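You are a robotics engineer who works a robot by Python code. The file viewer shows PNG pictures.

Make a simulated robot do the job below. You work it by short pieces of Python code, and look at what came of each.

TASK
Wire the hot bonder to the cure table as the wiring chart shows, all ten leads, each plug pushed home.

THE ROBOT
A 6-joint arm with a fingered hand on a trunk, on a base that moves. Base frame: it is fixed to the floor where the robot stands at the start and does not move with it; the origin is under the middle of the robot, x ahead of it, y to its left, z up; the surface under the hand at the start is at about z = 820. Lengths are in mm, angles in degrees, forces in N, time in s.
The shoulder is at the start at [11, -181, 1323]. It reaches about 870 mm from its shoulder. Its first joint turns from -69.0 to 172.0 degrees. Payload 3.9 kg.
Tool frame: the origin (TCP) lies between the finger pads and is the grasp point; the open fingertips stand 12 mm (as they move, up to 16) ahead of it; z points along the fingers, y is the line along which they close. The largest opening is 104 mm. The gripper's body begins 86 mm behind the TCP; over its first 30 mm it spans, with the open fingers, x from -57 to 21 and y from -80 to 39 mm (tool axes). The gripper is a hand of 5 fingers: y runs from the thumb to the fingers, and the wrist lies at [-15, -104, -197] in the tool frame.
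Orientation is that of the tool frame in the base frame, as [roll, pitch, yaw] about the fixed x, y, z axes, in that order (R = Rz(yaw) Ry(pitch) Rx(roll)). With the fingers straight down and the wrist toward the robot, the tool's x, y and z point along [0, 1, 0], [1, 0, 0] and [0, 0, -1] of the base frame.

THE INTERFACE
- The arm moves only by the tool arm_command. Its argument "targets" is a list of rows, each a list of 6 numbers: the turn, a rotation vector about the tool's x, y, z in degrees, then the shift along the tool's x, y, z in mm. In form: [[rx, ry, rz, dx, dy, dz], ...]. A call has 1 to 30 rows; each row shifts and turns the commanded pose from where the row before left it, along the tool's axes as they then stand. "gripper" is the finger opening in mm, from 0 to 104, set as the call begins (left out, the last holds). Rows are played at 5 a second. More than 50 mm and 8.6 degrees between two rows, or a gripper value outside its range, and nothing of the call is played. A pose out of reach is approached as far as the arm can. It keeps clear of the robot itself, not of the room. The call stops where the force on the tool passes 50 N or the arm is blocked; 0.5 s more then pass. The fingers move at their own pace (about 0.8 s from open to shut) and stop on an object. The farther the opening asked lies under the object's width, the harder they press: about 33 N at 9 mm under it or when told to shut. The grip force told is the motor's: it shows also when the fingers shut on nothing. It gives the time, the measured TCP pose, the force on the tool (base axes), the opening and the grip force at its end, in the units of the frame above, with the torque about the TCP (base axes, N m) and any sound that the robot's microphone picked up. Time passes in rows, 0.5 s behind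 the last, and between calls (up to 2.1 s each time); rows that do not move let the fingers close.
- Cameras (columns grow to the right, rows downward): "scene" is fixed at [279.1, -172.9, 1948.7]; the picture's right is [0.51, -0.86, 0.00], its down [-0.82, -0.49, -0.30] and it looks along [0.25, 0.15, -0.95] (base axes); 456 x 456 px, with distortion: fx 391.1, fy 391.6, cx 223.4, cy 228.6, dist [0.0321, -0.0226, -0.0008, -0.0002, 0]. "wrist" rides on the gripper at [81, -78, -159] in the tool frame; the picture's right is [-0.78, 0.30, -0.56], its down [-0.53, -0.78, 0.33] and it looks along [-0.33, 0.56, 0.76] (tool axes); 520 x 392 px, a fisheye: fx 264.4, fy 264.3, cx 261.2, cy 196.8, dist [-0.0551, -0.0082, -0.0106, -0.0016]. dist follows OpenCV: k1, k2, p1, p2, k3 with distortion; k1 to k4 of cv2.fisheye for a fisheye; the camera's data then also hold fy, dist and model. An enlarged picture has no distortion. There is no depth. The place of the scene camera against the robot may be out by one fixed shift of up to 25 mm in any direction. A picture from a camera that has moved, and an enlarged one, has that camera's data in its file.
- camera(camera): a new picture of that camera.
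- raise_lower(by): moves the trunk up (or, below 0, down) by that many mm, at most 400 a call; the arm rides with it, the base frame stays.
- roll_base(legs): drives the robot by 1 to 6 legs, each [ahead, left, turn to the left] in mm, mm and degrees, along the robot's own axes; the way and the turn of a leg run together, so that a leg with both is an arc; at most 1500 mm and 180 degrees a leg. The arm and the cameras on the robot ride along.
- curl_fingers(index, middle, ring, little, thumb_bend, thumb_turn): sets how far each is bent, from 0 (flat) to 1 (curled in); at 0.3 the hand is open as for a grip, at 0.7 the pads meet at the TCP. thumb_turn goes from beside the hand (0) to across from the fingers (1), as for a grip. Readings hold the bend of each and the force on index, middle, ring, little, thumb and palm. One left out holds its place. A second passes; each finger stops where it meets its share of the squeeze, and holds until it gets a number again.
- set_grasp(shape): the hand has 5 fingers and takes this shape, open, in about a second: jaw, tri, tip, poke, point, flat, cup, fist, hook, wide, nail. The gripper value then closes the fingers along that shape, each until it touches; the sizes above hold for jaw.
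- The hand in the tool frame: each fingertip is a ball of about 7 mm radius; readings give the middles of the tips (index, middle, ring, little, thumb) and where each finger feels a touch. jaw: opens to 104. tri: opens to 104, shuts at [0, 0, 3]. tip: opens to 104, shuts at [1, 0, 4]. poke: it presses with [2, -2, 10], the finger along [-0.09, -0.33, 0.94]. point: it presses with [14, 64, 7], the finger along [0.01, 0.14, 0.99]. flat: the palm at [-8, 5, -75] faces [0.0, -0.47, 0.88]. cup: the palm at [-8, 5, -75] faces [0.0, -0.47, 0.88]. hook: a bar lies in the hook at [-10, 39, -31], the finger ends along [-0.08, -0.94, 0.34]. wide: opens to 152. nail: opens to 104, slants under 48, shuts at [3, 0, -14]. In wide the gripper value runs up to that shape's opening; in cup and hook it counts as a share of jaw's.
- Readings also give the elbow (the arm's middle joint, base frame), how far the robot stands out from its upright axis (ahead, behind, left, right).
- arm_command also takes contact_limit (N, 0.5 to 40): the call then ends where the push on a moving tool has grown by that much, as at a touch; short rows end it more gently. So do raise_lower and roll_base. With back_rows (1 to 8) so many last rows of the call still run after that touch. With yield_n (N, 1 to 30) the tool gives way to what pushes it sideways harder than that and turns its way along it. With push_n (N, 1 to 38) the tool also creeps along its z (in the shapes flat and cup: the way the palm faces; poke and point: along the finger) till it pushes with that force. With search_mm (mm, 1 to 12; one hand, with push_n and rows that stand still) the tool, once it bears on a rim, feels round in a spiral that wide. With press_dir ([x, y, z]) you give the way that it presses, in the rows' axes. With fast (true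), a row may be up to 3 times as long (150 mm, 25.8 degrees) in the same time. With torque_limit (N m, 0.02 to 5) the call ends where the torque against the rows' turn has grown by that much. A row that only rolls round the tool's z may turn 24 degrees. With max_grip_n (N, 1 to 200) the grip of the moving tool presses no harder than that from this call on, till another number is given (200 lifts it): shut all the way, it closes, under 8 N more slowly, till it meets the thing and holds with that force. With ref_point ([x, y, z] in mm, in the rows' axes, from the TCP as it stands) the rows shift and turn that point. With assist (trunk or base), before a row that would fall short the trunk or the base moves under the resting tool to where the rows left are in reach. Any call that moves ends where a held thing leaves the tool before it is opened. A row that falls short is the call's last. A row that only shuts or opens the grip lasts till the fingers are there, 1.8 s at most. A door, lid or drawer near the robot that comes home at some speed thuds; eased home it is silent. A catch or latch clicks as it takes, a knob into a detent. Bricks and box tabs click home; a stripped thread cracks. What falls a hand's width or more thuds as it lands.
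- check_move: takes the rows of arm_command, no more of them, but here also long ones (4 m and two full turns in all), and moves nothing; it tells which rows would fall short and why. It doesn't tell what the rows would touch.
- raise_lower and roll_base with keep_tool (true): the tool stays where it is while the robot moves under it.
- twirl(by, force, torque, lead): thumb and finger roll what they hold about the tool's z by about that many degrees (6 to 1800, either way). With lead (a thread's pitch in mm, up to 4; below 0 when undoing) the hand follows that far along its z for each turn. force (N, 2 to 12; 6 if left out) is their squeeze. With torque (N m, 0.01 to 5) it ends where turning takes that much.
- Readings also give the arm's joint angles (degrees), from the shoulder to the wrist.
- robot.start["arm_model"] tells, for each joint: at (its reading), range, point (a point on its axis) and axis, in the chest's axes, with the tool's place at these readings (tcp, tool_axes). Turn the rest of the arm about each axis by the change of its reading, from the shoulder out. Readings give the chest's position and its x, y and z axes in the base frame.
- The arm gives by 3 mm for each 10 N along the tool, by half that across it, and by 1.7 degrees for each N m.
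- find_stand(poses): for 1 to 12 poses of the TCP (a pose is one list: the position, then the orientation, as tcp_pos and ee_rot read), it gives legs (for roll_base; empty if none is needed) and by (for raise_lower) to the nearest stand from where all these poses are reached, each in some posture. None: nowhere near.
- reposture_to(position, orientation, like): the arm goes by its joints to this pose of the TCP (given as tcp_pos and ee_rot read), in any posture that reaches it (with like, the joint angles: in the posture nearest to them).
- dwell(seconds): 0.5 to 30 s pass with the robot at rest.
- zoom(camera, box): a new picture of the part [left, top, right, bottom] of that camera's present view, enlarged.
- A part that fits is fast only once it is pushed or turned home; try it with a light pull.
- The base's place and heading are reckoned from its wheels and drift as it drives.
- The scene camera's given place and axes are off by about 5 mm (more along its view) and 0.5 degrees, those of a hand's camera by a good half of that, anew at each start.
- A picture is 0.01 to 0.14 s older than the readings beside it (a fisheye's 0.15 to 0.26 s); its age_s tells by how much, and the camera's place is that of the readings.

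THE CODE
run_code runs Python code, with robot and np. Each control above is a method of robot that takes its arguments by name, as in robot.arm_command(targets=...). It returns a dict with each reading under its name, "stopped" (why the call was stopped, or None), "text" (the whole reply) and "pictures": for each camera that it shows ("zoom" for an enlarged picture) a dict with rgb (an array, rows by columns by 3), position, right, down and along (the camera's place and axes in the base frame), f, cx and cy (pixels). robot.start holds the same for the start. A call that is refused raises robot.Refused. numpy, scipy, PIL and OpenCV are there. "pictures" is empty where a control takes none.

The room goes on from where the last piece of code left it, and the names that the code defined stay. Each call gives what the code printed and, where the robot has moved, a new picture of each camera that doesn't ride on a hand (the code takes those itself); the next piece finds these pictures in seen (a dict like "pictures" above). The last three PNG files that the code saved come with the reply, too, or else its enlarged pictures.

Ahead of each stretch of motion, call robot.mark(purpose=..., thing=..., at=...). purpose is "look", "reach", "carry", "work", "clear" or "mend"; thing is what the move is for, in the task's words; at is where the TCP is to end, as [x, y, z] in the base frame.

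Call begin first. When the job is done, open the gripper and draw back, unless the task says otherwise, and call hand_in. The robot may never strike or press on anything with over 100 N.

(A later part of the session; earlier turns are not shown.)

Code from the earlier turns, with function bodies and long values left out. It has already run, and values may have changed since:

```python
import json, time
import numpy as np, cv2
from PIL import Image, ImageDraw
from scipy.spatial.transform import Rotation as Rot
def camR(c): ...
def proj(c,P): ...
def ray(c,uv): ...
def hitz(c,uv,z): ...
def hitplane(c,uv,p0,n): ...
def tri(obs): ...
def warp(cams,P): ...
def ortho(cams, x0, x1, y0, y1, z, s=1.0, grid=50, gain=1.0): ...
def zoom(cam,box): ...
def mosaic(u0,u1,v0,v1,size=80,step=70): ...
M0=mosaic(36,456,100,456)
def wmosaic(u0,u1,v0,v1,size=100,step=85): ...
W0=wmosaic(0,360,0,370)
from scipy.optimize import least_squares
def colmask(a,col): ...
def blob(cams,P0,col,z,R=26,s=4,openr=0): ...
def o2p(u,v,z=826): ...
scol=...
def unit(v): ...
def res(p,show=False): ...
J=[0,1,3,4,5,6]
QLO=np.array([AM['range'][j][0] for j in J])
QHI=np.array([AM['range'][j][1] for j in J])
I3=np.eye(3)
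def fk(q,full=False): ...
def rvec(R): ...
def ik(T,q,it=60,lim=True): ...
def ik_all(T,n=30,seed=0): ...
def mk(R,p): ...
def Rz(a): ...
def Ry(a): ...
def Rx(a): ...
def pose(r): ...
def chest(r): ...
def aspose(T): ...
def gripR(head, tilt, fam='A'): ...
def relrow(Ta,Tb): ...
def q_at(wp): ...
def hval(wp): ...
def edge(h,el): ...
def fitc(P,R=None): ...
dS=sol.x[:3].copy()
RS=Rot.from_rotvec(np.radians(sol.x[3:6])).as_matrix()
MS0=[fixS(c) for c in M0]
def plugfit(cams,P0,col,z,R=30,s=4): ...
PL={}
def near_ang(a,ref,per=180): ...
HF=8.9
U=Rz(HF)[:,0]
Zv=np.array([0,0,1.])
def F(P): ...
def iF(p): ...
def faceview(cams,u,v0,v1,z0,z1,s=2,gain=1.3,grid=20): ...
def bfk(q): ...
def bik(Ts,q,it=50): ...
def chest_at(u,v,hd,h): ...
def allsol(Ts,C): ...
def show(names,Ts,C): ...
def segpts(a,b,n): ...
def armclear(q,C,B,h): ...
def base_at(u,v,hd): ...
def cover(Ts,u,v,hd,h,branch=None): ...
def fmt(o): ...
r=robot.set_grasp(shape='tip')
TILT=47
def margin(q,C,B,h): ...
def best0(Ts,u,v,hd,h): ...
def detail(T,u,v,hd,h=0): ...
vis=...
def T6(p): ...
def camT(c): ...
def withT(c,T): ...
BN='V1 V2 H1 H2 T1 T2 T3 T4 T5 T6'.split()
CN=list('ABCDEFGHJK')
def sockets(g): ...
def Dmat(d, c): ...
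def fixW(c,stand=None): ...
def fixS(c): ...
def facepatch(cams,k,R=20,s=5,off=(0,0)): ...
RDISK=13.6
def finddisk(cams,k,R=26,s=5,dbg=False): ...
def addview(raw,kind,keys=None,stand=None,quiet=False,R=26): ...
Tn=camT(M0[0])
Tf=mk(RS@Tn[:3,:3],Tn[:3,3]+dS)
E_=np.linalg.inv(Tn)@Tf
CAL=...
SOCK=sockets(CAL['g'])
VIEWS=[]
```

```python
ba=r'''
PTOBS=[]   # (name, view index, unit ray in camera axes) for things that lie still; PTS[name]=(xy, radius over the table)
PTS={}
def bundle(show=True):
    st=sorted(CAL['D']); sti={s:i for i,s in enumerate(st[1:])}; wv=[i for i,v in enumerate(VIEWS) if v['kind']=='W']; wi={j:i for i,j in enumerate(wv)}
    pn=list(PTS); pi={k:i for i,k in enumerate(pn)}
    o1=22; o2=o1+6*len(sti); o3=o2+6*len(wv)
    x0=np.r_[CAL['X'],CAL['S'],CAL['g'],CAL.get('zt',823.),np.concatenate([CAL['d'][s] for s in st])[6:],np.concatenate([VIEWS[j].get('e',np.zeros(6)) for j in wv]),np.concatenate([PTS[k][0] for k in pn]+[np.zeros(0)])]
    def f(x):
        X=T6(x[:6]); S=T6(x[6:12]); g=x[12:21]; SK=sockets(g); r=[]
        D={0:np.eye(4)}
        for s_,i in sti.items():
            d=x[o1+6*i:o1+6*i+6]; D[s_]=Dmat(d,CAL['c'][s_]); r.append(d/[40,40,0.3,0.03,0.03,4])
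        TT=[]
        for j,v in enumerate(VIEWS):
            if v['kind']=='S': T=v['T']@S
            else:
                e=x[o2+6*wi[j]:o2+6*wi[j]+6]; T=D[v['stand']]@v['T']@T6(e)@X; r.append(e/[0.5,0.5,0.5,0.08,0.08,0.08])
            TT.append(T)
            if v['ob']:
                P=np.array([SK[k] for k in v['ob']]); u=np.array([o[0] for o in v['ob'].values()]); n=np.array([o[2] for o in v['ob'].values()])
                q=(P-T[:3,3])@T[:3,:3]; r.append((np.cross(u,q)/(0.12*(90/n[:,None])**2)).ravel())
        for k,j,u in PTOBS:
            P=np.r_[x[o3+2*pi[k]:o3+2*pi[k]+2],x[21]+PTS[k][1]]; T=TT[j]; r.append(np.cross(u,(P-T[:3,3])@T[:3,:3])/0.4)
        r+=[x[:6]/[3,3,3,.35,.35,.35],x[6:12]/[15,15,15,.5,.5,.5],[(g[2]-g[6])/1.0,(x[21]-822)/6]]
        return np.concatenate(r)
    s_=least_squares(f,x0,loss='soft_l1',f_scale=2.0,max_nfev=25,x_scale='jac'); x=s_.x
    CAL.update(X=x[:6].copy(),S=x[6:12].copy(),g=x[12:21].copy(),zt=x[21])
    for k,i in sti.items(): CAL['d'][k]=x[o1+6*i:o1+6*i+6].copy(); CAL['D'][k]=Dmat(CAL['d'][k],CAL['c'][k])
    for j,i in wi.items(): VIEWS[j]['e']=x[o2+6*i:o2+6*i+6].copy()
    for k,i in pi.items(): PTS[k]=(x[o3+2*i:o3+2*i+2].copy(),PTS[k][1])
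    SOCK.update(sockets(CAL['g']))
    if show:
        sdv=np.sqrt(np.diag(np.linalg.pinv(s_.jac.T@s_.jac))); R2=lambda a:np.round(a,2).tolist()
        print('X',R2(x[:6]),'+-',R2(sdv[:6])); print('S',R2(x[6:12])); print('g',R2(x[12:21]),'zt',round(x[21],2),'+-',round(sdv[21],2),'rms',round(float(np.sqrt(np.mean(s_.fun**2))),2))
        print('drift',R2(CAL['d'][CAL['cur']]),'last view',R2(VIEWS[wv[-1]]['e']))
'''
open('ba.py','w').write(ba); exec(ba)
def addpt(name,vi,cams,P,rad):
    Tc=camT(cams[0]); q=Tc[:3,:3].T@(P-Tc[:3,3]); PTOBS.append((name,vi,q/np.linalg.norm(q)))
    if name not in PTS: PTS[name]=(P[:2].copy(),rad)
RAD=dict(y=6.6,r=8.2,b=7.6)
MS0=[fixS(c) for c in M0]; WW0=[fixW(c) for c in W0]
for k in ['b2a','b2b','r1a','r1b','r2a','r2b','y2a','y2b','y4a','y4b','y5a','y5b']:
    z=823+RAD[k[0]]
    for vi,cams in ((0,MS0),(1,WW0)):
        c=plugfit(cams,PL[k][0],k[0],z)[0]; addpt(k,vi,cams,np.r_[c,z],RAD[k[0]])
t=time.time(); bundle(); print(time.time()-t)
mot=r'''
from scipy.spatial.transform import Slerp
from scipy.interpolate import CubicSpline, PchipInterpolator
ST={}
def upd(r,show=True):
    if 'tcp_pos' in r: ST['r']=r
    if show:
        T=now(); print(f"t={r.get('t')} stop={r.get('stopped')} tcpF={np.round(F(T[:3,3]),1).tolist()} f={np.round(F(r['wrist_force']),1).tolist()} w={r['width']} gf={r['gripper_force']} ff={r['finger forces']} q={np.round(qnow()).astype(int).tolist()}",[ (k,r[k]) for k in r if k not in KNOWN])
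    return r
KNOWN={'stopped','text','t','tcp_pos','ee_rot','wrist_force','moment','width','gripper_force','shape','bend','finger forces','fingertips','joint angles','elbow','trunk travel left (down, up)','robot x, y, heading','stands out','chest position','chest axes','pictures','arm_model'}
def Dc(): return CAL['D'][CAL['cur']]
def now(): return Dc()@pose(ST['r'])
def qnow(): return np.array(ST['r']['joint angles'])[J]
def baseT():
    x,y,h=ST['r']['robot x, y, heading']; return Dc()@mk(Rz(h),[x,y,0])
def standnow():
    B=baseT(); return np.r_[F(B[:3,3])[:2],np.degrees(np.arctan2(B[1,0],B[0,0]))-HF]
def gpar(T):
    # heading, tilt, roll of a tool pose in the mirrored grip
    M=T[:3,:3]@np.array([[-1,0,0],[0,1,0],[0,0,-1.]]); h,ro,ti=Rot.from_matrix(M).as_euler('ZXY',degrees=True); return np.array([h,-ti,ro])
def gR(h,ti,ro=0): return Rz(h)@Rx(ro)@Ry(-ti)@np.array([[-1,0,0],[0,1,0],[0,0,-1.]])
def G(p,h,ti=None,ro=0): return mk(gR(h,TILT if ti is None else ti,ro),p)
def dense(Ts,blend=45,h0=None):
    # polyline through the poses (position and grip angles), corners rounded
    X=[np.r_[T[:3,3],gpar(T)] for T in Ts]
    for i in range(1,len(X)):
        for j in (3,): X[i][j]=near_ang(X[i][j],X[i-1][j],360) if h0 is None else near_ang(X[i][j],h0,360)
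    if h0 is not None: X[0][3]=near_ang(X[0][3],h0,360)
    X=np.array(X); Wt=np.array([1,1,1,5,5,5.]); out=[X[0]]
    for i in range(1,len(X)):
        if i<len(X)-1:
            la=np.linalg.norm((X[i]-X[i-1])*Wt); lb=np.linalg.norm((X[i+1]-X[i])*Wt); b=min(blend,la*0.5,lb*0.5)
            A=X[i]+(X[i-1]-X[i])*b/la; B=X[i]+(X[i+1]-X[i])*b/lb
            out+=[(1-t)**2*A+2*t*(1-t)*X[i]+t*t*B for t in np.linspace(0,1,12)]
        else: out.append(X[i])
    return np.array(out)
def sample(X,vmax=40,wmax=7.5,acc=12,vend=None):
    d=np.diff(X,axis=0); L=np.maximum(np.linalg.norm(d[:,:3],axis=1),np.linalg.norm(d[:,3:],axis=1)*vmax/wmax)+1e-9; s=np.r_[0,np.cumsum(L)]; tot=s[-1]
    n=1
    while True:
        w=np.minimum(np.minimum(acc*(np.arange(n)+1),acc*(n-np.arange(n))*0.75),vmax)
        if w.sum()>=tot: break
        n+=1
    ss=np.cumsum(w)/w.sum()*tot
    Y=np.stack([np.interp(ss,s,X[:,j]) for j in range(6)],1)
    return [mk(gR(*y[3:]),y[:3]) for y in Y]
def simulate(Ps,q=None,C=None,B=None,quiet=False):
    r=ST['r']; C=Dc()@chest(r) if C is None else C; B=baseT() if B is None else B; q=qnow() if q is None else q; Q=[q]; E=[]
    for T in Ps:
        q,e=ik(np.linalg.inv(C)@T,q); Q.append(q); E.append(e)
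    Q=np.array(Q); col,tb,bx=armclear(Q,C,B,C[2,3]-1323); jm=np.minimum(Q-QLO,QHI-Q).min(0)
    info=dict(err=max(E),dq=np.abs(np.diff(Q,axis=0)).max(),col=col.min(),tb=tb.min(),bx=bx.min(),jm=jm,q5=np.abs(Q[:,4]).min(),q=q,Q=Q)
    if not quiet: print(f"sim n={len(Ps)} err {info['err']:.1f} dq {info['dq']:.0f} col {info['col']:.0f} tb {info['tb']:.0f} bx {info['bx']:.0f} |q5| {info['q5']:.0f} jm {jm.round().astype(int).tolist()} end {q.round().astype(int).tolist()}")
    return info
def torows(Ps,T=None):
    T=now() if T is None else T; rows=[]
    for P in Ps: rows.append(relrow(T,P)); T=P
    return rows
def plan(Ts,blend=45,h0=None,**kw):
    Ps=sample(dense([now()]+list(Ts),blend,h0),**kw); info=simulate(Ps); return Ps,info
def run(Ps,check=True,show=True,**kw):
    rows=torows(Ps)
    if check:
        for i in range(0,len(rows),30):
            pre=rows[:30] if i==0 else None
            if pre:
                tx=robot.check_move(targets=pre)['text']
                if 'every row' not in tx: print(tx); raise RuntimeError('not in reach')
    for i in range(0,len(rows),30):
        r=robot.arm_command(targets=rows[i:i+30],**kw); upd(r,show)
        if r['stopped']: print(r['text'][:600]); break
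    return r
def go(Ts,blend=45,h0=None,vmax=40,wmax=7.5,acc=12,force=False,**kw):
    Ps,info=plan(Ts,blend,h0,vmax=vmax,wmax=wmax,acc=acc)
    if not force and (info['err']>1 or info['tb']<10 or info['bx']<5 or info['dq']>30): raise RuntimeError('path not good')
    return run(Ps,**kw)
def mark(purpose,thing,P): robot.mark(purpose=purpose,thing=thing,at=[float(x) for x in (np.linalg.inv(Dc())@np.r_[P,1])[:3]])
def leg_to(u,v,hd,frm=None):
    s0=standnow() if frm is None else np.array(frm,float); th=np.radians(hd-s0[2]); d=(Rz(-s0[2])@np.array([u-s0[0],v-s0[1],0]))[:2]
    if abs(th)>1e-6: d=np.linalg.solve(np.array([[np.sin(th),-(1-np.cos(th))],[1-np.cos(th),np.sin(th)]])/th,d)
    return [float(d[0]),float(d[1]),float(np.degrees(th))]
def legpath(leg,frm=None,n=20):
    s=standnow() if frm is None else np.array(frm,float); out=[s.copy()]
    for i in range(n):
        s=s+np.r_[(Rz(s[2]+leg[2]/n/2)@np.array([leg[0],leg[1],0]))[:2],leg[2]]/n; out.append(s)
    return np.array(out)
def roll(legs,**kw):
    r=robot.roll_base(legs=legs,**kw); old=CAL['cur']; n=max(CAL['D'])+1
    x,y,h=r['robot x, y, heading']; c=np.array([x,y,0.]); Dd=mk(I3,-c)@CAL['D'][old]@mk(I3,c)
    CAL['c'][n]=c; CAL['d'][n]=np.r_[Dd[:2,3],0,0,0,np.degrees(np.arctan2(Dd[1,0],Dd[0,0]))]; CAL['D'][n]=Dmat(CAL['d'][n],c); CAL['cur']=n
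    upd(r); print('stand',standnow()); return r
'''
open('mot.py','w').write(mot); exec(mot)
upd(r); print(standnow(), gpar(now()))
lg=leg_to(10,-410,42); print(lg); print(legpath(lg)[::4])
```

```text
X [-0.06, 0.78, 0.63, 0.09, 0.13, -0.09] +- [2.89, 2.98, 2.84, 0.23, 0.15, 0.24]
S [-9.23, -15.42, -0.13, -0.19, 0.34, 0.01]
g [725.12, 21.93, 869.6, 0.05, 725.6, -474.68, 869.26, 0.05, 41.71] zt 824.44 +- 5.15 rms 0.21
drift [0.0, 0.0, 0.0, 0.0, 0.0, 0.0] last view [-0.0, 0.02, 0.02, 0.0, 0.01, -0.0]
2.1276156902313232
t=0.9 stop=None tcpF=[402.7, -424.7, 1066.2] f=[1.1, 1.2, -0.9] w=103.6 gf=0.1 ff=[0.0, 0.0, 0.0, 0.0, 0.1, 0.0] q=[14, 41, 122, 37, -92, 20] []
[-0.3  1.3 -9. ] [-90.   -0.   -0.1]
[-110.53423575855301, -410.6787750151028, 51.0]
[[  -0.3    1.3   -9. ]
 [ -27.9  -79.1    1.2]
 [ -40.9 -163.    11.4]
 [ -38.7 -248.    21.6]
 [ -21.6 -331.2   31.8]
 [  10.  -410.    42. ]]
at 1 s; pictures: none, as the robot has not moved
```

```python
mark('reach','first plug of the right red lead',PL['r2a'][0])
lg=leg_to(8,-400,50); print(lg)
r=roll([lg]); print(r['text'])
w=robot.camera(camera='wrist')['pictures']['wrist']
Image.fromarray(w['rgb']).resize((1040,784),Image.LANCZOS).save('w.png')
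```

```text
[-138.79453315919727, -396.0283921639596, 59.00000000000001]
t=8.8 stop=stopped in leg 1: the robot was blocked (the scanner: something stands in the base's way); the commanded pose is now the measured one tcpF=[576.8, -296.5, 1065.0] f=[0.7, 0.5, 0.0] w=103.9 gf=0.0 ff=[0.0, 0.0, 0.0, 0.1, 0.0, 0.0] q=[14, 41, 122, 37, -92, 20] [('stops so far', 1), ('stopped in leg 1', "the robot was blocked (the scanner: something stands in the base's way); the commanded pose is now the measured one")]
stand [  -5.6 -385.3   46. ]
t: 8.8
tcp_pos: [615.7, -203.7, 1065.0]
ee_rot: [-179.9, -0.1, 145.0]
wrist_force: [0.6, 0.6, 0.0]
moment: [-0.01, -0.01, 0.01]
width: 103.9
gripper_force: 0.0
shape: tip
bend: [0.3, 0.93, 0.95, 0.96, 0.3, 0.97]
finger forces: [0.0, 0.0, 0.0, 0.1, 0.0, 0.0]
fingertips: [[-0.1, 57.8, 2.4], [-9.0, -4.4, -46.8], [-25.2, -6.2, -54.2], [-35.8, -8.3, -60.8], [0.2, -60.0, 1.6]]
joint angles: [14.5, 40.7, 0.0, 121.5, 37.0, -92.1, 19.9]
elbow: [440.7, -523.7, 1086.1]
trunk travel left (down, up): [-425.0, 32.0]
robot x, y, heading: [54.1, -381.5, 54.9]
stands out: [532.0, 309.0, 284.0, 477.0]
chest position: [44.3, -405.7, 1322.2]
chest axes: [[0.5733, 0.8194, -0.004], [-0.8194, 0.5733, 0.0033], [0.005, 0.0013, 1.0]]
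stops so far: 1
stopped in leg 1: the robot was blocked (the scanner: something stands in the base's way); the commanded pose is now the measured one
at 9 s; pictures: scene, w.png
```

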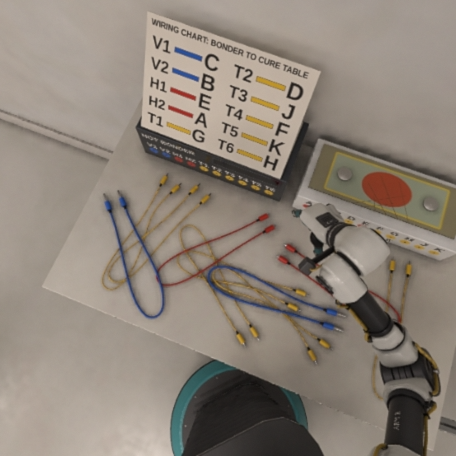

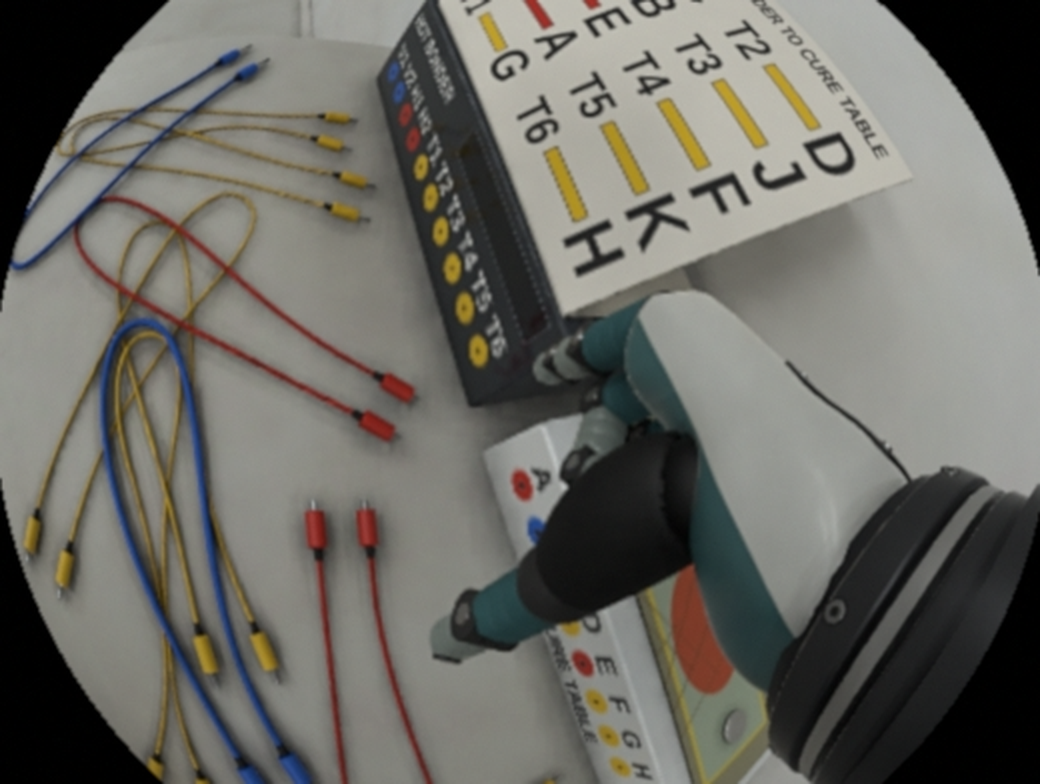

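```python
def wbox(Pw,c0=None,pad=8,minsz=66):
    c=fixW(c0 or WC()); uv=proj(c,np.atleast_2d(Pw)); lo=uv.min(0)-pad; hi=uv.max(0)+pad; m=(lo+hi)/2; sz=max(minsz,*(hi-lo))
    m=np.clip(m,sz/2,np.array([520,392])-sz/2); return [m[0]-sz/2,m[1]-sz/2,m[0]+sz/2,m[1]+sz/2]
MOUNT=np.linalg.inv(pose(robot.start))@camT(robot.start['pictures']['wrist'])
print(MOUNT.round(4).tolist())
def WC():
    c=dict(robot.start['pictures']['wrist']); return withT(c,pose(ST['r'])@MOUNT)
def wvisible(P,c=None):
    c=fixW(c or WC()); uv=proj(c,P); return (8<uv[0]<512)and(8<uv[1]<384)and np.hypot(uv[0]-261,uv[1]-197)<255
def wzooms(Ps,R=20):
    L=[]; boxes=[]
    for P in Ps:
        if not wvisible(P): continue
        cube=np.array([P+R*np.array([a,b,c])*0.8 for a in (-1,1) for b in (-1,1) for c in (-1,1)]); uv=proj(fixW(WC()),cube); uv=np.clip(uv,0,[520,392])
        if any((uv.min(0)>=np.array(b[:2])).all() and (uv.max(0)<=np.array(b[2:])).all() for b in boxes): continue
        b=wbox(cube,pad=4,minsz=87); boxes.append(b)
        try: L.append(zoom('wrist',b))
        except robot.Refused as e: print('refused',e)
    return L
W1=wzooms(list(SOCK.values())+[PL[k][0] for k in PL],R=30); print(len(W1))
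v=addview(W1,'W'); vi=len(VIEWS)-1
WW=[fixW(c) for c in W1]
for k in ['r1a','r1b','r2a','r2b','y2a','y2b','y4a','y4b','y5a','y5b']:
    z=CAL['zt']+RAD[k[0]]; c=plugfit(WW,np.r_[PTS[k][0],z],k[0],z)[0]; print(k,c-PTS[k][0]); addpt(k,vi,WW,np.r_[c,z],RAD[k[0]])
bundle(); print(standnow())
ortho([fixW(c) for c in W1],300,900,-650,450,826,s=1.2,gain=1.3).save('o.png')
```

```text
[[-0.7761, -0.5349, -0.334, 80.8], [0.2964, -0.7768, 0.5556, -77.7], [-0.5567, 0.3322, 0.7614, -158.3], [0.0, 0.0, 0.0, 1.0]]
18
V1:(-22.1,8.4) r13.3 n51; V2:(20.0,8.5) r13.3 n55; H1:(-18.4,6.9) r13.3 n59; H2:(-16.7,6.1) r13.3 n63; T1:(-15.1,5.3) r13.4 n65; T2:(-13.8,4.5) r13.3 n69; T3:(-12.6,3.6) r13.4 n73; T4:(-11.6,2.7) r13.4 n77; T5:(-10.8,1.9) r13.4 n79; T6:(-10.2,1.0) r13.4 n83; A:(-9.5,-1.3) r13.5 n89; B:(-9.8,-2.0) r13.6 n48; D:(-10.4,-4.1) r13.5 n34; E:(-11.0,-4.9) r13.6 n77; F:(-11.8,-5.8) r13.6 n75; G:(-12.8,-6.6) r13.6 n71; H:(-14.2,-7.5) r13.6 n67; J:(-15.6,-8.3) r13.7 n47; 
r1a [ 2.1 -8.3]
r1b [ 1.6 -7.9]
r2a [ 0.6 -7.5]
r2b [ 0.8 -6.9]
y2a [ 5.1 -8.1]
y2b [ 4.5 -8. ]
y4a [-0.2 -6. ]
y4b [-0.1 -5.5]
y5a [ 0.8 -4. ]
y5b [ 1.2 -3.6]
X [-1.46, 0.5, 1.03, -0.02, 0.11, -0.14] +- [3.1, 2.98, 3.05, 0.18, 0.13, 0.23]
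S [12.84, 9.28, 102.53, -0.4, 0.27, 0.04]
g [669.05, -28.28, 918.61, 0.04, 669.34, -453.42, 918.41, 0.03, 35.71] zt 879.28 +- 21.93 rms 4.29
drift [-15.36, -7.9, 0.03, 0.0, -0.01, 0.78] last view [0.04, -0.02, -0.06, 0.01, 0.03, -0.01]
[ -22.  -390.7   46.8]
at 9 s; pictures: o.png
```

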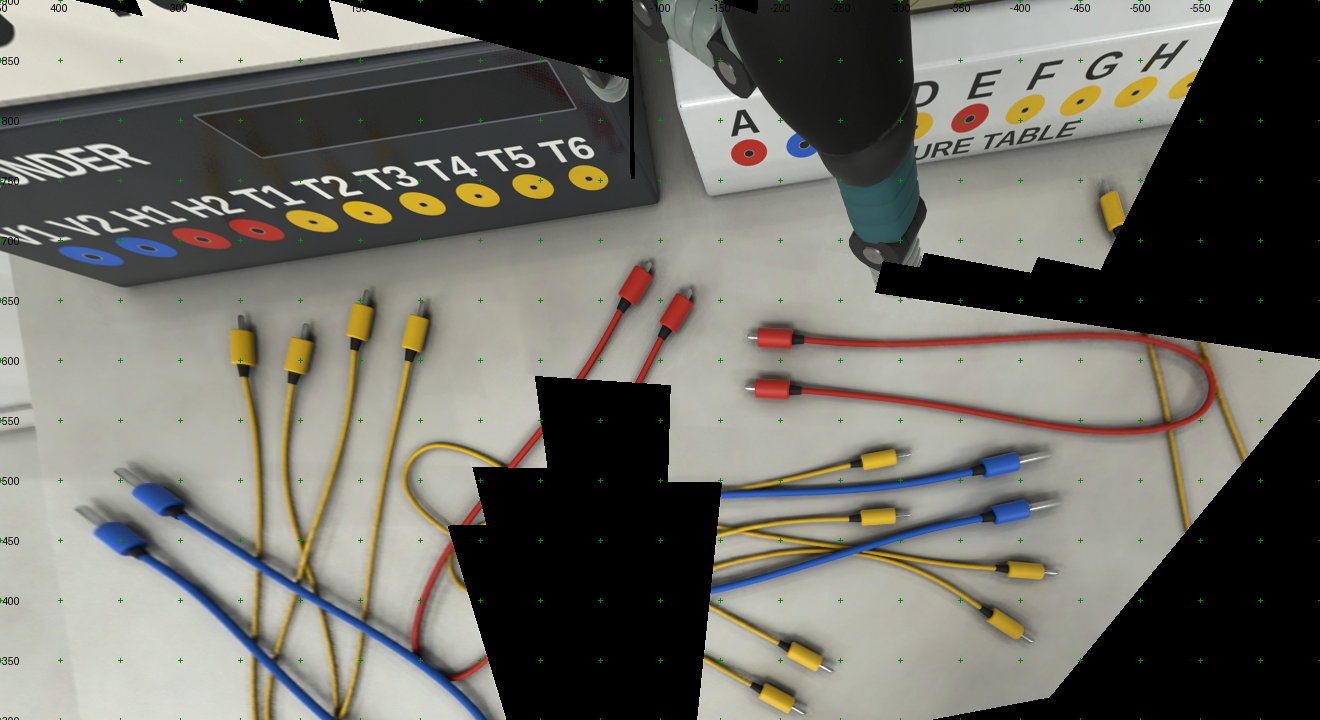

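```python
ba=ba.replace("r.append((np.cross(u,q)/(0.12*(90/n[:,None])**2)).ravel())","dist=np.array([o[1] for o in v['ob'].values()]); q=q*(dist/np.linalg.norm(q,axis=1))[:,None]; r.append((np.cross(u,q)/(0.15*(90/n[:,None])**1.5)).ravel())")
ba=ba.replace("loss='soft_l1'","loss='cauchy'").replace("f_scale=2.0","f_scale=3.0")
exec(ba); open('ba.py','w').write(ba)
CAL.update(X=np.zeros(6),S=np.array([-9.23,-15.42,-0.13,-0.19,0.34,0.01]),g=np.array([725.12,21.93,869.6,0.05,725.6,-474.68,869.26,0.05,41.71]),zt=824.4)
CAL['d'][1]=np.array([-2,3,0,0,0,0.7]); CAL['D'][1]=Dmat(CAL['d'][1],CAL['c'][1]); SOCK.update(sockets(CAL['g']))
for k in PTS: PTS[k]=(PL[k][0][:2].copy(),PTS[k][1])
del VIEWS[2]['ob']['V2']
for v in VIEWS: v.pop('e',None)
bundle()
VIEWS.pop(); addview(W1,'W'); bundle(); print(standnow())
```

```text
X [0.4, 0.39, 0.03, -0.02, 0.09, -0.15] +- [2.96, 2.97, 2.99, 0.18, 0.14, 0.23]
S [-9.95, -9.94, 4.74, -0.02, 0.41, -0.01]
g [721.9, 19.72, 871.37, 0.05, 722.33, -473.85, 871.14, 0.04, 41.46] zt 822.0 +- 6.0 rms 0.15
drift [0.16, -0.43, 0.05, 0.0, -0.01, 0.8] last view [0.08, -0.05, -0.11, 0.02, 0.01, 0.01]
V1:(0.4,-0.6) r13.5 n90; V2:(0.3,-0.5) r13.5 n90; H1:(0.2,-0.5) r13.5 n90; H2:(0.2,-0.5) r13.5 n90; T1:(0.2,-0.4) r13.6 n90; T2:(0.1,-0.4) r13.5 n90; T3:(0.1,-0.4) r13.5 n90; T4:(0.1,-0.4) r13.5 n90; T5:(0.1,-0.4) r13.5 n90; T6:(0.0,-0.4) r13.5 n90; A:(-0.1,-0.3) r13.4 n90; B:(-0.2,-0.3) r13.4 n48; D:(-0.2,-0.3) r13.3 n43; E:(-0.2,-0.3) r13.3 n90; F:(-0.2,-0.3) r13.3 n90; G:(-0.2,-0.3) r13.3 n90; H:(-0.4,-0.3) r13.3 n90; J:(-0.4,-0.3) r13.3 n46; 
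X [0.4, 0.39, 0.03, -0.02, 0.08, -0.15] +- [2.96, 2.97, 2.99, 0.18, 0.14, 0.23]
S [-9.94, -9.96, 4.73, -0.02, 0.41, -0.01]
g [721.9, 19.7, 871.44, 0.05, 722.32, -473.84, 871.21, 0.04, 41.46] zt 822.0 +- 6.0 rms 0.14
drift [0.26, -0.37, 0.04, 0.0, -0.0, 0.79] last view [0.06, -0.04, -0.09, 0.01, 0.01, 0.01]
[  -5.4 -385.7   46.8]
at 9 s; pictures: none, as the robot has not moved
```

```python
ba=ba.replace("PTOBS=[] ","#PTOBS=[] ").replace("PTS={}\n","#PTS={}\n"); open('ba.py','w').write(ba)
PTOBS=[]; PTS={}
for vi,cams in ((0,[fixS(c) for c in M0]),(1,[fixW(c,0) for c in W0]),(2,[fixW(c,1) for c in W1])):
    for k in ['b2a','b2b','r1a','r1b','r2a','r2b','y2a','y2b','y4a','y4b','y5a','y5b']:
        z=826+RAD[k[0]]; c=plugfit(cams,PL[k][0],k[0],z)[0]; addpt(k,vi,cams,np.r_[c,z],RAD[k[0]])
bundle(); print(standnow())
for st in [standnow()]:
    for k in ('r2a','r2b','y3a','y3b'): print('  ',k,detail(mk(gripR(PL[k][1],47,'B'),PL[k][0]),*st))
    for k in ('A','E','K'): print('  ',k,detail(mk(gripR(HF,47,'B'),SOCK[k]-18*U),*st))
```

```text
X [-0.08, 0.84, 0.56, 0.01, 0.12, -0.14] +- [2.89, 2.98, 2.83, 0.18, 0.13, 0.23]
S [-7.98, -18.06, 0.8, -0.37, 0.27, 0.03]
g [723.84, 21.53, 869.17, 0.05, 724.33, -474.48, 868.85, 0.04, 41.66] zt 824.42 +- 5.13 rms 0.21
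drift [0.6, 0.07, 0.02, 0.0, -0.01, 0.79] last view [0.04, -0.02, -0.05, 0.01, 0.04, -0.01]
[  -5.  -385.3   46.8]
   r2a m 4 q [35, 33, 36, 82, -94, -168] col 130 tb 82 bx 21
   r2b m 16 q [20, 34, 61, 89, -90, -156] col 114 tb 82 bx 55
   y3a m -50 q [-30, 54, 64, -10, 28, 0] col 165 tb 35 bx 88
   y3b m -50 q [-30, 55, 56, -8, 36, -2] col 166 tb 36 bx 82
   A m 22 q [10, 26, 81, 31, -35, -66] col 82 tb 119 bx 49
   E m 4 q [-15, 52, 88, 56, -16, -65] col 156 tb 119 bx 49
   K m -50 q [-31, 60, 52, -2, 36, 2] col 179 tb 73 bx 49
at 9 s; pictures: none, as the robot has not moved
```

```python
def hv(h): return Rz(h)[:,0]
MS=[fixS(c) for c in M0]
z=CAL['zt']+RAD['r']; c,an,sz,a,mm=plugfit(MS,PL['r2a'][0],'r',z); P=np.r_[c,z]; hp=near_ang(an,87); print(P,hp,sz)
PINCH=np.array([0.5,0,4.])
def Gp(p,h,ti=None,ro=0,pt=None):
    R=gR(h,TILT if ti is None else ti,ro); return mk(R,np.asarray(p)-R@(PINCH if pt is None else pt))
Tg=Gp(P-3.3*hv(hp),hp); Tpre=Gp(P-3.3*hv(hp)+45*Zv,hp)
Tmid=Gp(P-3.3*hv(hp)+110*Zv-15*U,hp-12,40)
Ps,info=plan([Tmid,Tpre]); print(info['Q'][::3].round())
print(robot.check_move(targets=torows(Ps+[Tg]))['text'])
```

```text
[ 634.  -188.6  832.6] 86.91053422841689 [28.2 16.5]
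sim n=21 err 0.0 dq 11 col 133 tb 131 bx 62 |q5| 64 jm [69, 62, 22, 67, 21, 19] end [24, 39, 61, 92, -94, -153]
[[  14.   41.  122.   37.  -92.   20.]
 [  13.   43.  120.   42.  -87.    7.]
 [   9.   46.  118.   49.  -79.  -15.]
 [   5.   50.  116.   60.  -70.  -38.]
 [   3.   53.  111.   75.  -64.  -67.]
 [   5.   53.  101.   91.  -69.  -99.]
 [  14.   46.   82.   97.  -84. -132.]
 [  24.   39.   61.   92.  -94. -153.]]
every row is in reach
fingertips at the last pose, as now bent (base frame): [[577.0, -197.0, 836.0], [636.0, -231.0, 876.0], [640.0, -226.0, 893.0], [641.0, -223.0, 905.0], [694.0, -205.0, 836.0]]
at 9 s; pictures: scene
```

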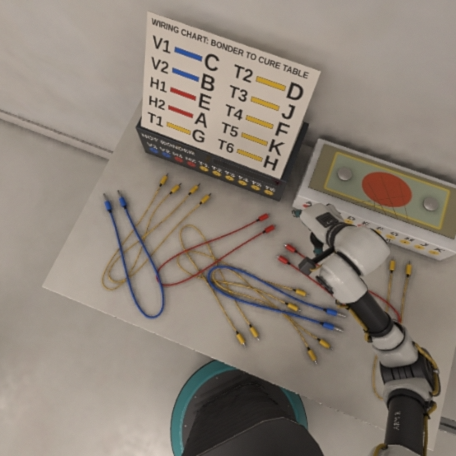

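```python
def up(a,k=2): return Image.fromarray(a).resize((int(a.shape[1]*k),int(a.shape[0]*k)),Image.LANCZOS)
def gam(a,g=0.75): return np.clip((a/255.)**g*255,0,255).astype(np.uint8)
def drawpts(im,c,Ps,k=2,col=(0,255,0),r=3):
    d=ImageDraw.Draw(im)
    for P in np.atleast_2d(Ps):
        u=(proj(c,P)+0.5)*k-0.5; d.line([u[0]-r,u[1],u[0]+r,u[1]],fill=col); d.line([u[0],u[1]-r,u[0],u[1]+r],fill=col)
def drawball(im,c,P,rad,k=2,col=(0,255,255)):
    d=ImageDraw.Draw(im); v=unit(P-c['position']); e1=unit(np.cross(v,[0.3,0.2,1])); e2=np.cross(v,e1); th=np.linspace(0,2*np.pi,25)
    u=(proj(c,P+rad*(np.cos(th)[:,None]*e1+np.sin(th)[:,None]*e2))+0.5)*k-0.5; d.line([tuple(x) for x in u],fill=col)
def tips():
    T=now(); return np.array(ST['r']['fingertips'])@T[:3,:3].T+T[:3,3]
mark('reach','first plug of the right red lead',Tg[:3,3])
r=run(Ps,gripper=28); print(r['fingertips'], gpar(now()), now()[:3,3]-Tpre[:3,3])
w=robot.camera(camera='wrist')['pictures']['wrist']; up(w['rgb']).save('w.png')
a=fixW(zoom('wrist',[195,210,325,340])); im=up(gam(a['rgb']))
for t_ in tips(): drawball(im,a,t_,7)
drawpts(im,a,[P,P+14.2*hv(hp),P-14.2*hv(hp)]); im.save('a.png')
```

```text
t=14.2 stop=None tcpF=[595.4, -289.1, 881.6] f=[0.1, -0.1, 0.2] w=25.8 gf=0.1 ff=[0.1, 0.0, 0.0, 0.0, 0.0, 0.0] q=[23, 39, 63, 92, -94, -151] [("joints allow a turn about the tool's z of", [120.0, -30.0]), ('stops so far', 1)]
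[[-0.3, 21.4, 4.1], [-9.0, -4.4, -46.8], [-25.2, -6.2, -54.2], [-35.8, -8.2, -61.2], [0.1, -22.0, 3.4]] [86.8 46.8  0.2] [-0.7  1.   0.9]
at 14 s; pictures: scene, w.png, a.png
```

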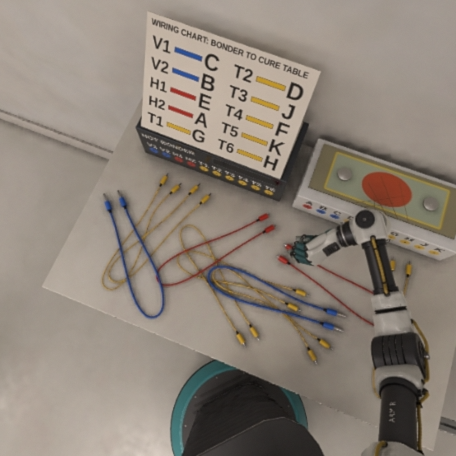

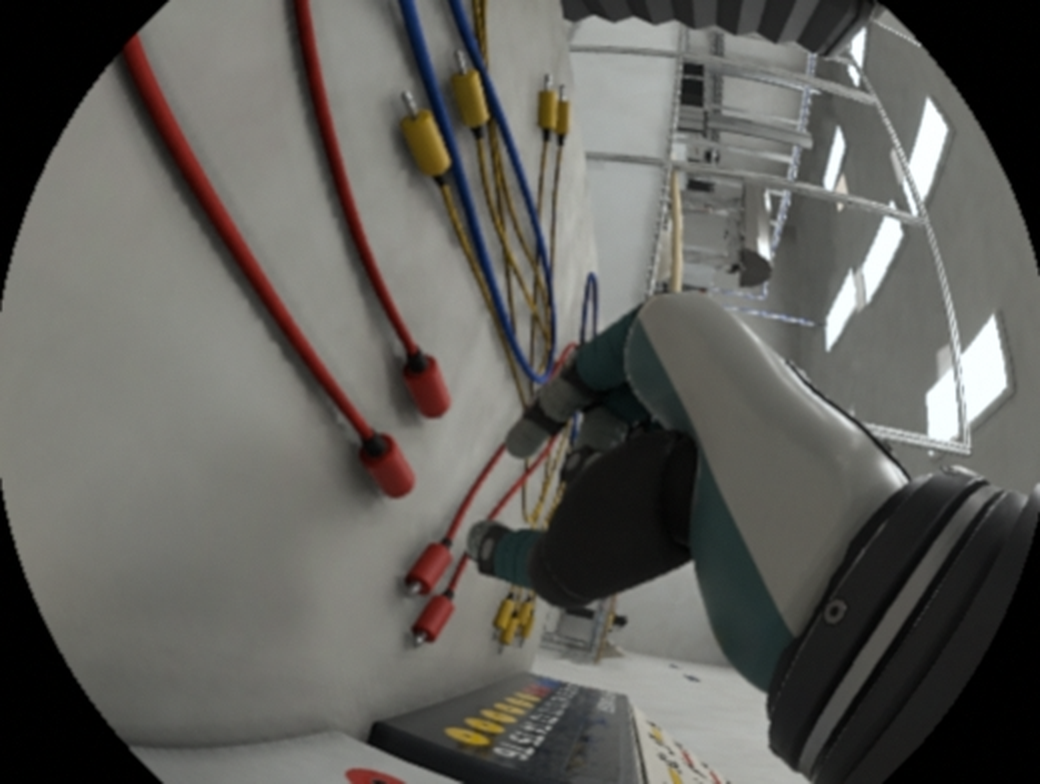

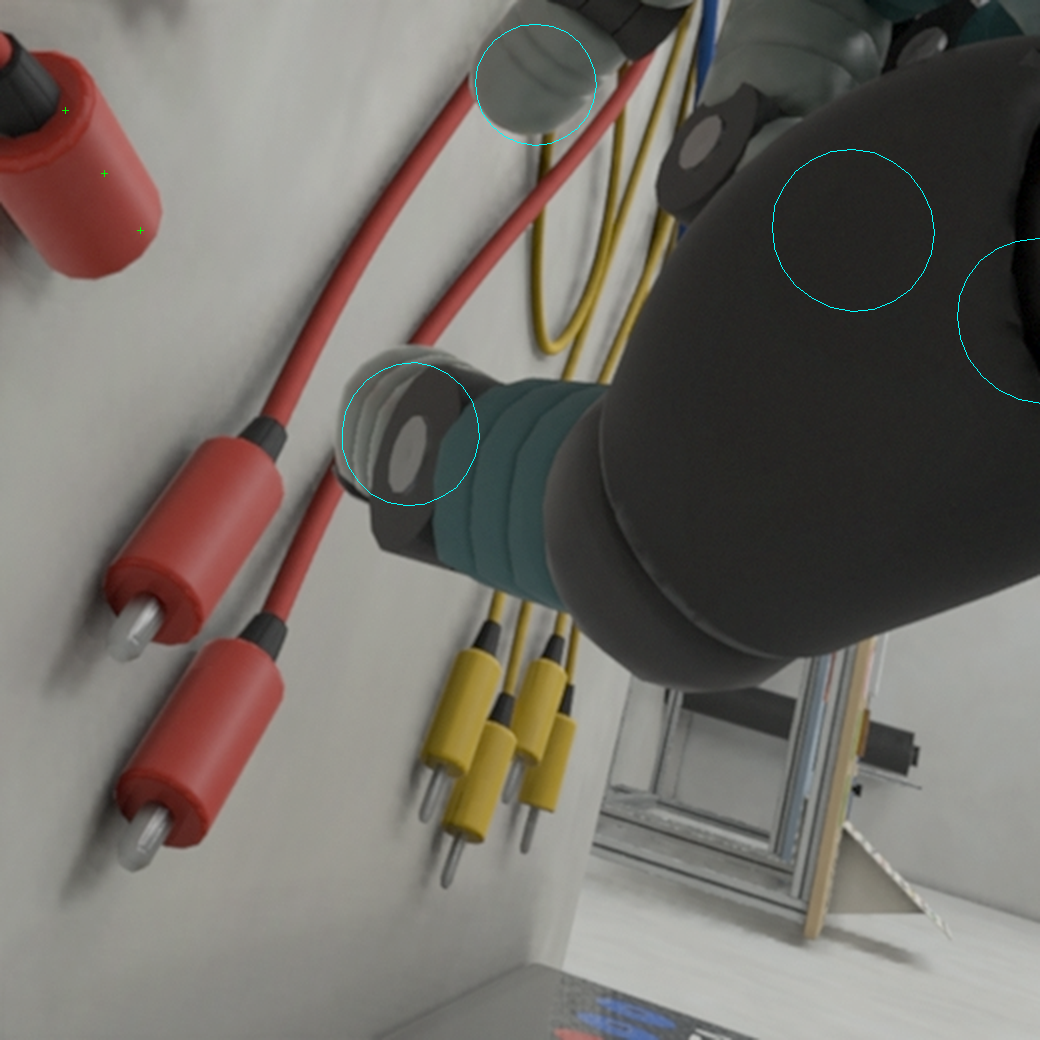

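```python
cyl=r'''
from scipy.spatial import ConvexHull
DIM=dict(y=(6.6,28.0),r=(8.2,28.0),b=(7.6,28.0))
def cscore(a,col):
    a=a.astype(np.float32); R,G_,B=a[...,0],a[...,1],a[...,2]
    return {'r':R-np.maximum(G_,B),'y':np.minimum(R,G_*1.25)-B*1.08,'b':B-np.maximum(R,G_*0.9)}[col]
TH=np.linspace(0,2*np.pi,49)[:-1]
def cylpts(P,a,R,L,ch=0.7):
    e1=unit(np.cross(a,[0.1,0.2,1])); e2=np.cross(a,e1); ci=np.cos(TH)[:,None]*e1+np.sin(TH)[:,None]*e2
    return np.vstack([P+s*(L/2-ch)*a+R*ci for s in (-1,1)]+[P+s*L/2*a+(R-ch)*ci for s in (-1,1)])
def hull(c,P,a,R,L):
    u=proj(c,cylpts(P,a,R,L)); h=ConvexHull(u); return u[h.vertices],h.equations
def edges(c,col,P,a,R,L,rng_mm=3.0,excl=None):
    if '_sc'+col not in c: c['_sc'+col]=cv2.GaussianBlur(cscore(c['rgb'],col),(0,0),0.7)
    sc=c['_sc'+col]; v,eq=hull(c,P,a,R,L); v=np.vstack([v,v[:1]]); s=np.r_[0,np.cumsum(np.linalg.norm(np.diff(v,axis=0),axis=1))]
    ppm=np.linalg.norm(proj(c,P+unit(np.cross(a,P-c['position'])))-proj(c,P))
    ss=np.linspace(0,s[-1],121)[:-1]; pt=np.stack([np.interp(ss,s,v[:,j]) for j in (0,1)],1)
    n=eq[(pt@eq[:,:2].T+eq[:,2]).argmax(1),:2]
    w=max(2.5,0.55*ppm); t=np.arange(-(rng_mm*ppm+w),rng_mm*ppm+w+0.01,0.25); Q=(pt[:,None]+n[:,None]*t[None,:,None]).astype(np.float32)
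    pr=cv2.remap(sc,Q[...,0],Q[...,1],cv2.INTER_LINEAR); H,W_=sc.shape; k=int(w/0.25); out=[]
    for i in range(len(pt)):
        if Q[i].min()<1 or Q[i,:,0].max()>W_-2 or Q[i,:,1].max()>H-2: continue
        d=pr[i,:-2*k]-pr[i,2*k:]; g=np.gradient(pr[i])[k:-k]; j=(d*(pr[i,2*k:]<0.4*pr[i,:-2*k])-4*g).argmax(); hi,lo=pr[i,j],pr[i,j+2*k]
        if hi-lo<18 or lo>0.4*hi: continue
        seg=pr[i,j:j+2*k+1]; m=(hi+lo)/2; ii=np.where((seg[:-1]>=m)&(seg[1:]<m))[0]
        if not len(ii): continue
        ii=ii[-1]; tt=t[j+ii]+0.25*(seg[ii]-m)/(seg[ii]-seg[ii+1]); e=pt[i]+n[i]*tt
        if excl is not None and excl(c,e+n[i]*w): continue
        out.append(e)
    return np.array(out).reshape(-1,2),ppm
def axis_of(h,pitch): return np.array([np.cos(np.radians(h))*np.cos(np.radians(pitch)),np.sin(np.radians(h))*np.cos(np.radians(pitch)),np.sin(np.radians(pitch))])
def cylfit(cams,col,P,h,pitch=0,sig=(10,10,10,20,0.3),fitdim=False,rngs=(4,2,1),excl=None,prior=None):
    R,L=DIM[col]; x0=np.r_[P,h,pitch,R,L]; x=x0.copy(); sg=np.r_[sig,(1,2) if fitdim else (0.06,0.15)]
    for rg in rngs:
        Es=[edges(c,col,x[:3],axis_of(x[3],x[4]),x[5],x[6],rg,excl) for c in cams]
        def f(x):
            r=[]
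            for c,(E,ppm) in zip(cams,Es):
                if len(E): eq=hull(c,x[:3],axis_of(x[3],x[4]),x[5],x[6])[1]; r.append((E@eq[:,:2].T+eq[:,2]).max(1)/ppm/(0.12*max(rg,1)))
            pr=np.r_[(x-x0)/sg,prior(x) if prior else []]
            r=np.concatenate(r+[np.zeros(0)]); return np.r_[np.sign(r)*1.5*np.sqrt(np.log1p((r/1.5)**2)),pr*2]
        s=least_squares(f,x,max_nfev=25,diff_step=None); x=s.x
    ne=sum(len(E) for E,_ in Es); rr=s.fun[:ne]
    return dict(P=x[:3],h=x[3],pitch=x[4],R=x[5],L=x[6],n=int((np.abs(rr)<1.6).sum()),ne=ne,E=Es,a=axis_of(x[3],x[4]),sd=2*np.sqrt(np.diag(np.linalg.pinv(s.jac.T@s.jac))))
def drawfit(im,c,f,k=2,i=0):
    d=ImageDraw.Draw(im); v=hull(c,f['P'],f['a'],f['R'],f['L'])[0]; v=(np.vstack([v,v[:1]])+0.5)*k-0.5; d.line([tuple(x) for x in v],fill=(0,255,0))
    for e in f['E'][i][0]: e=(e+0.5)*k-0.5; d.ellipse([e[0]-1,e[1]-1,e[0]+1,e[1]+1],fill=(255,255,255))
def bestcam(cams,P):
    def m(c):
        u=proj(c,P); H,W_=c['rgb'].shape[:2]
        if (P-c['position'])@c['along']<0: return -1e9
        return min(u[0],u[1],W_-u[0],H-u[1])/c['f']
    return max(cams,key=m)
def wzoomP(P,R=24,minsz=66):
    cube=np.array([P+R*np.array([a,b,c])*0.6 for a in (-1,1) for b in (-1,1) for c in (-1,1)]); return zoom('wrist',wbox(cube,pad=3,minsz=minsz))
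def szoomP(P,sz=76):
    u=proj(fixS(robot.start['pictures']['scene']),P); u=np.clip(u,sz/2,456-sz/2); return zoom('scene',[u[0]-sz/2,u[1]-sz/2,u[0]+sz/2,u[1]+sz/2])
def tile(ims,n=3,sz=520):
    o=Image.new('RGB',(sz*min(n,len(ims)),sz*((len(ims)+n-1)//n)))
    for i,im in enumerate(ims): o.paste(im.resize((sz,int(sz*im.height/im.width)),Image.LANCZOS),(sz*(i%n),sz*(i//n)))
    return o
'''
open('cyl.py','w').write(cyl); exec(cyl)
keys=['r2a','r2b','r1a','r1b','y4a','y4b']
W2=[wzoomP(np.r_[PTS[k][0],827],R=30) for k in keys]; ims=[]; F2={}
for k,c in zip(keys,W2):
    cw=fixW(c); f=cylfit([cw],k[0],np.r_[PTS[k][0],819+RAD[k[0]]],PL[k][1],sig=(5,5,5,2,0.3),rngs=(5,3,1.5,1)); F2[k]=f
    print(k,f['P'],round(f['h'],1),round(f['R'],2),round(f['L'],2),f['n'],f['ne']); im=up(gam(c['rgb']),1); drawfit(im,cw,f,1); ims.append(im)
tile(ims).save('a.png')
```

```text
r2a [ 632.7 -184.3  824.9] 86.8 8.14 28.08 106 107
r2b [ 589.5 -182.2  825.1] 86.7 8.12 28.1 107 107
r1a [677.4 -67.  825.4] -30.5 8.03 28.24 111 111
r1b [ 654.2 -101.6  825.5] -30.6 8.06 28.2 111 111
y4a [ 531.6 -274.5  824.7] -79.9 6.48 28.17 115 115
y4b [ 483.5 -273.9  825.2] -86.2 6.45 28.2 105 109
at 14 s; pictures: a.png
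```

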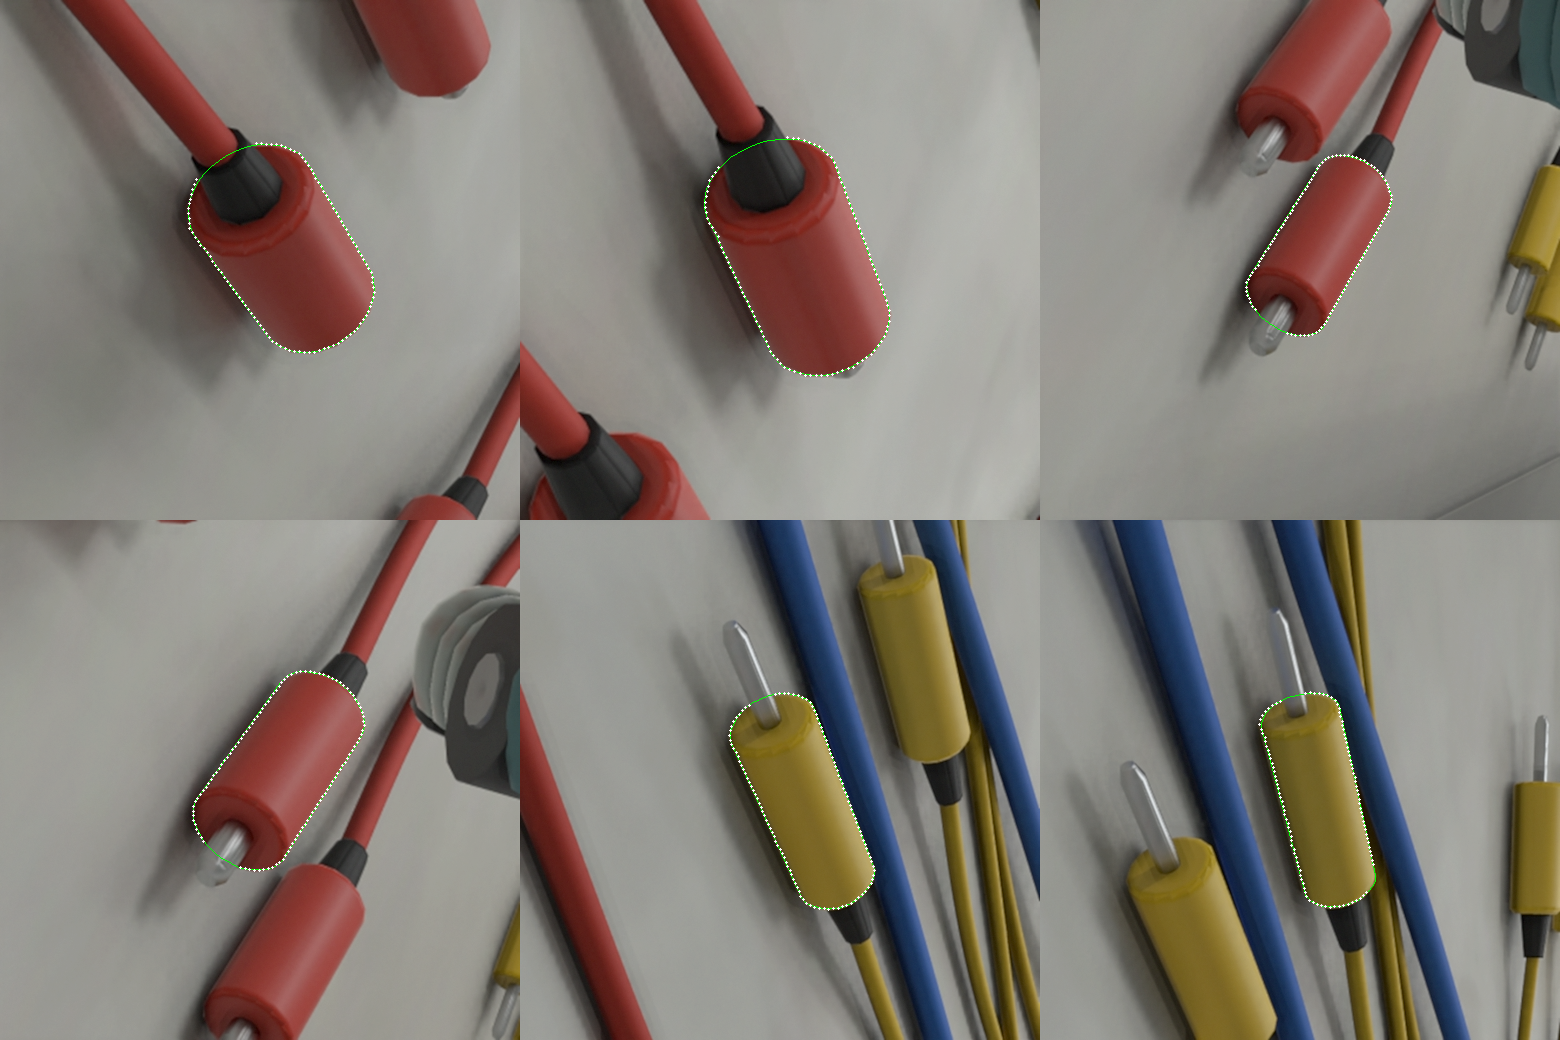

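```python
DIM=dict(y=(6.45,28.2),r=(8.05,28.2),b=(7.5,28.2)); RAD=dict(y=6.5,r=8.1,b=7.55)
W2s=wzooms([SOCK[k] for k in ('T6','T4','T2','H2','A')],R=25)
v=addview(W2s+W2,'W',keys=['T6','T5','T4','T3','T2','A']); vi2=len(VIEWS)-1
PTOBS=[]; PTS={}
for vi,cams in ((0,[fixS(c) for c in M0]),(1,[fixW(c,0) for c in W0]),(2,[fixW(c,1) for c in W1])):
    for k in ['b2a','b2b','r1a','r1b','r2a','r2b','y2a','y2b','y4a','y4b','y5a','y5b']:
        if vi==0 and k=='b2b': pass
        z=824.4+RAD[k[0]]; c=plugfit(cams,PL[k][0],k[0],z)[0]; P_=np.r_[c,z]; cb=bestcam(cams,P_)
        f=cylfit([cb],k[0],P_,PL[k][1],sig=(3,3,0.3,3,0.3),rngs=(2,1))
        if f['n']>70: addpt(k,vi,[cb],f['P'],RAD[k[0]])
        else: print('skip',vi,k,f['n'])
for k,c in zip(keys,W2): addpt(k,vi2,[fixW(c)],F2[k]['P'],RAD[k[0]])
bundle()
for k,c in zip(keys,W2):
    cw=fixW(c); f=cylfit([cw],k[0],np.r_[PTS[k][0],CAL['zt']+RAD[k[0]]],PL[k][1],sig=(5,5,5,2,0.3),rngs=(3,1.5,1)); print(k,f['P'],PTS[k][0],CAL['zt']+RAD[k[0]])
```

```text
T6:(-5.8,-3.5) r13.4 n89; T5:(-6.2,-3.5) r13.4 n85; T4:(-6.6,-3.5) r13.4 n90; T3:(-7.0,-3.5) r13.4 n90; T2:(-7.2,-3.4) r13.5 n67; 
skip 1 b2a 70
skip 1 b2b 70
skip 1 r1a 45
skip 1 r1b 43
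X [0.51, 1.76, 0.32, 0.03, 0.07, -0.22] +- [2.09, 0.74, 2.01, 0.14, 0.08, 0.14]
S [-12.13, -10.92, -6.12, 0.0, 0.39, -0.1]
g [726.41, 25.12, 865.33, 0.14, 727.67, -476.21, 865.06, 0.14, 42.11] zt 820.28 +- 2.72 rms 0.18
drift [0.83, 0.98, 0.02, 0.0, -0.01, 0.8] last view [0.06, 0.02, -0.04, -0.0, 0.0, -0.02]
r2a [ 634.3 -184.7  826.6] [ 635.5 -188. ] 828.38180097785
r2b [ 591.4 -182.6  826.6] [ 593.4 -186. ] 828.38180097785
r1a [678.4 -66.9 826.6] [678.7 -71.6] 828.38180097785
r1b [ 655.3 -101.6  826.7] [ 655.9 -105.5] 828.38180097785
y4a [ 533.3 -273.7  825.7] [ 534.7 -274.2] 826.78180097785
y4b [ 485.  -272.9  825.9] [ 486.9 -273.6] 826.78180097785
at 14 s; pictures: 297_zoom.png, 298_zoom.png
```

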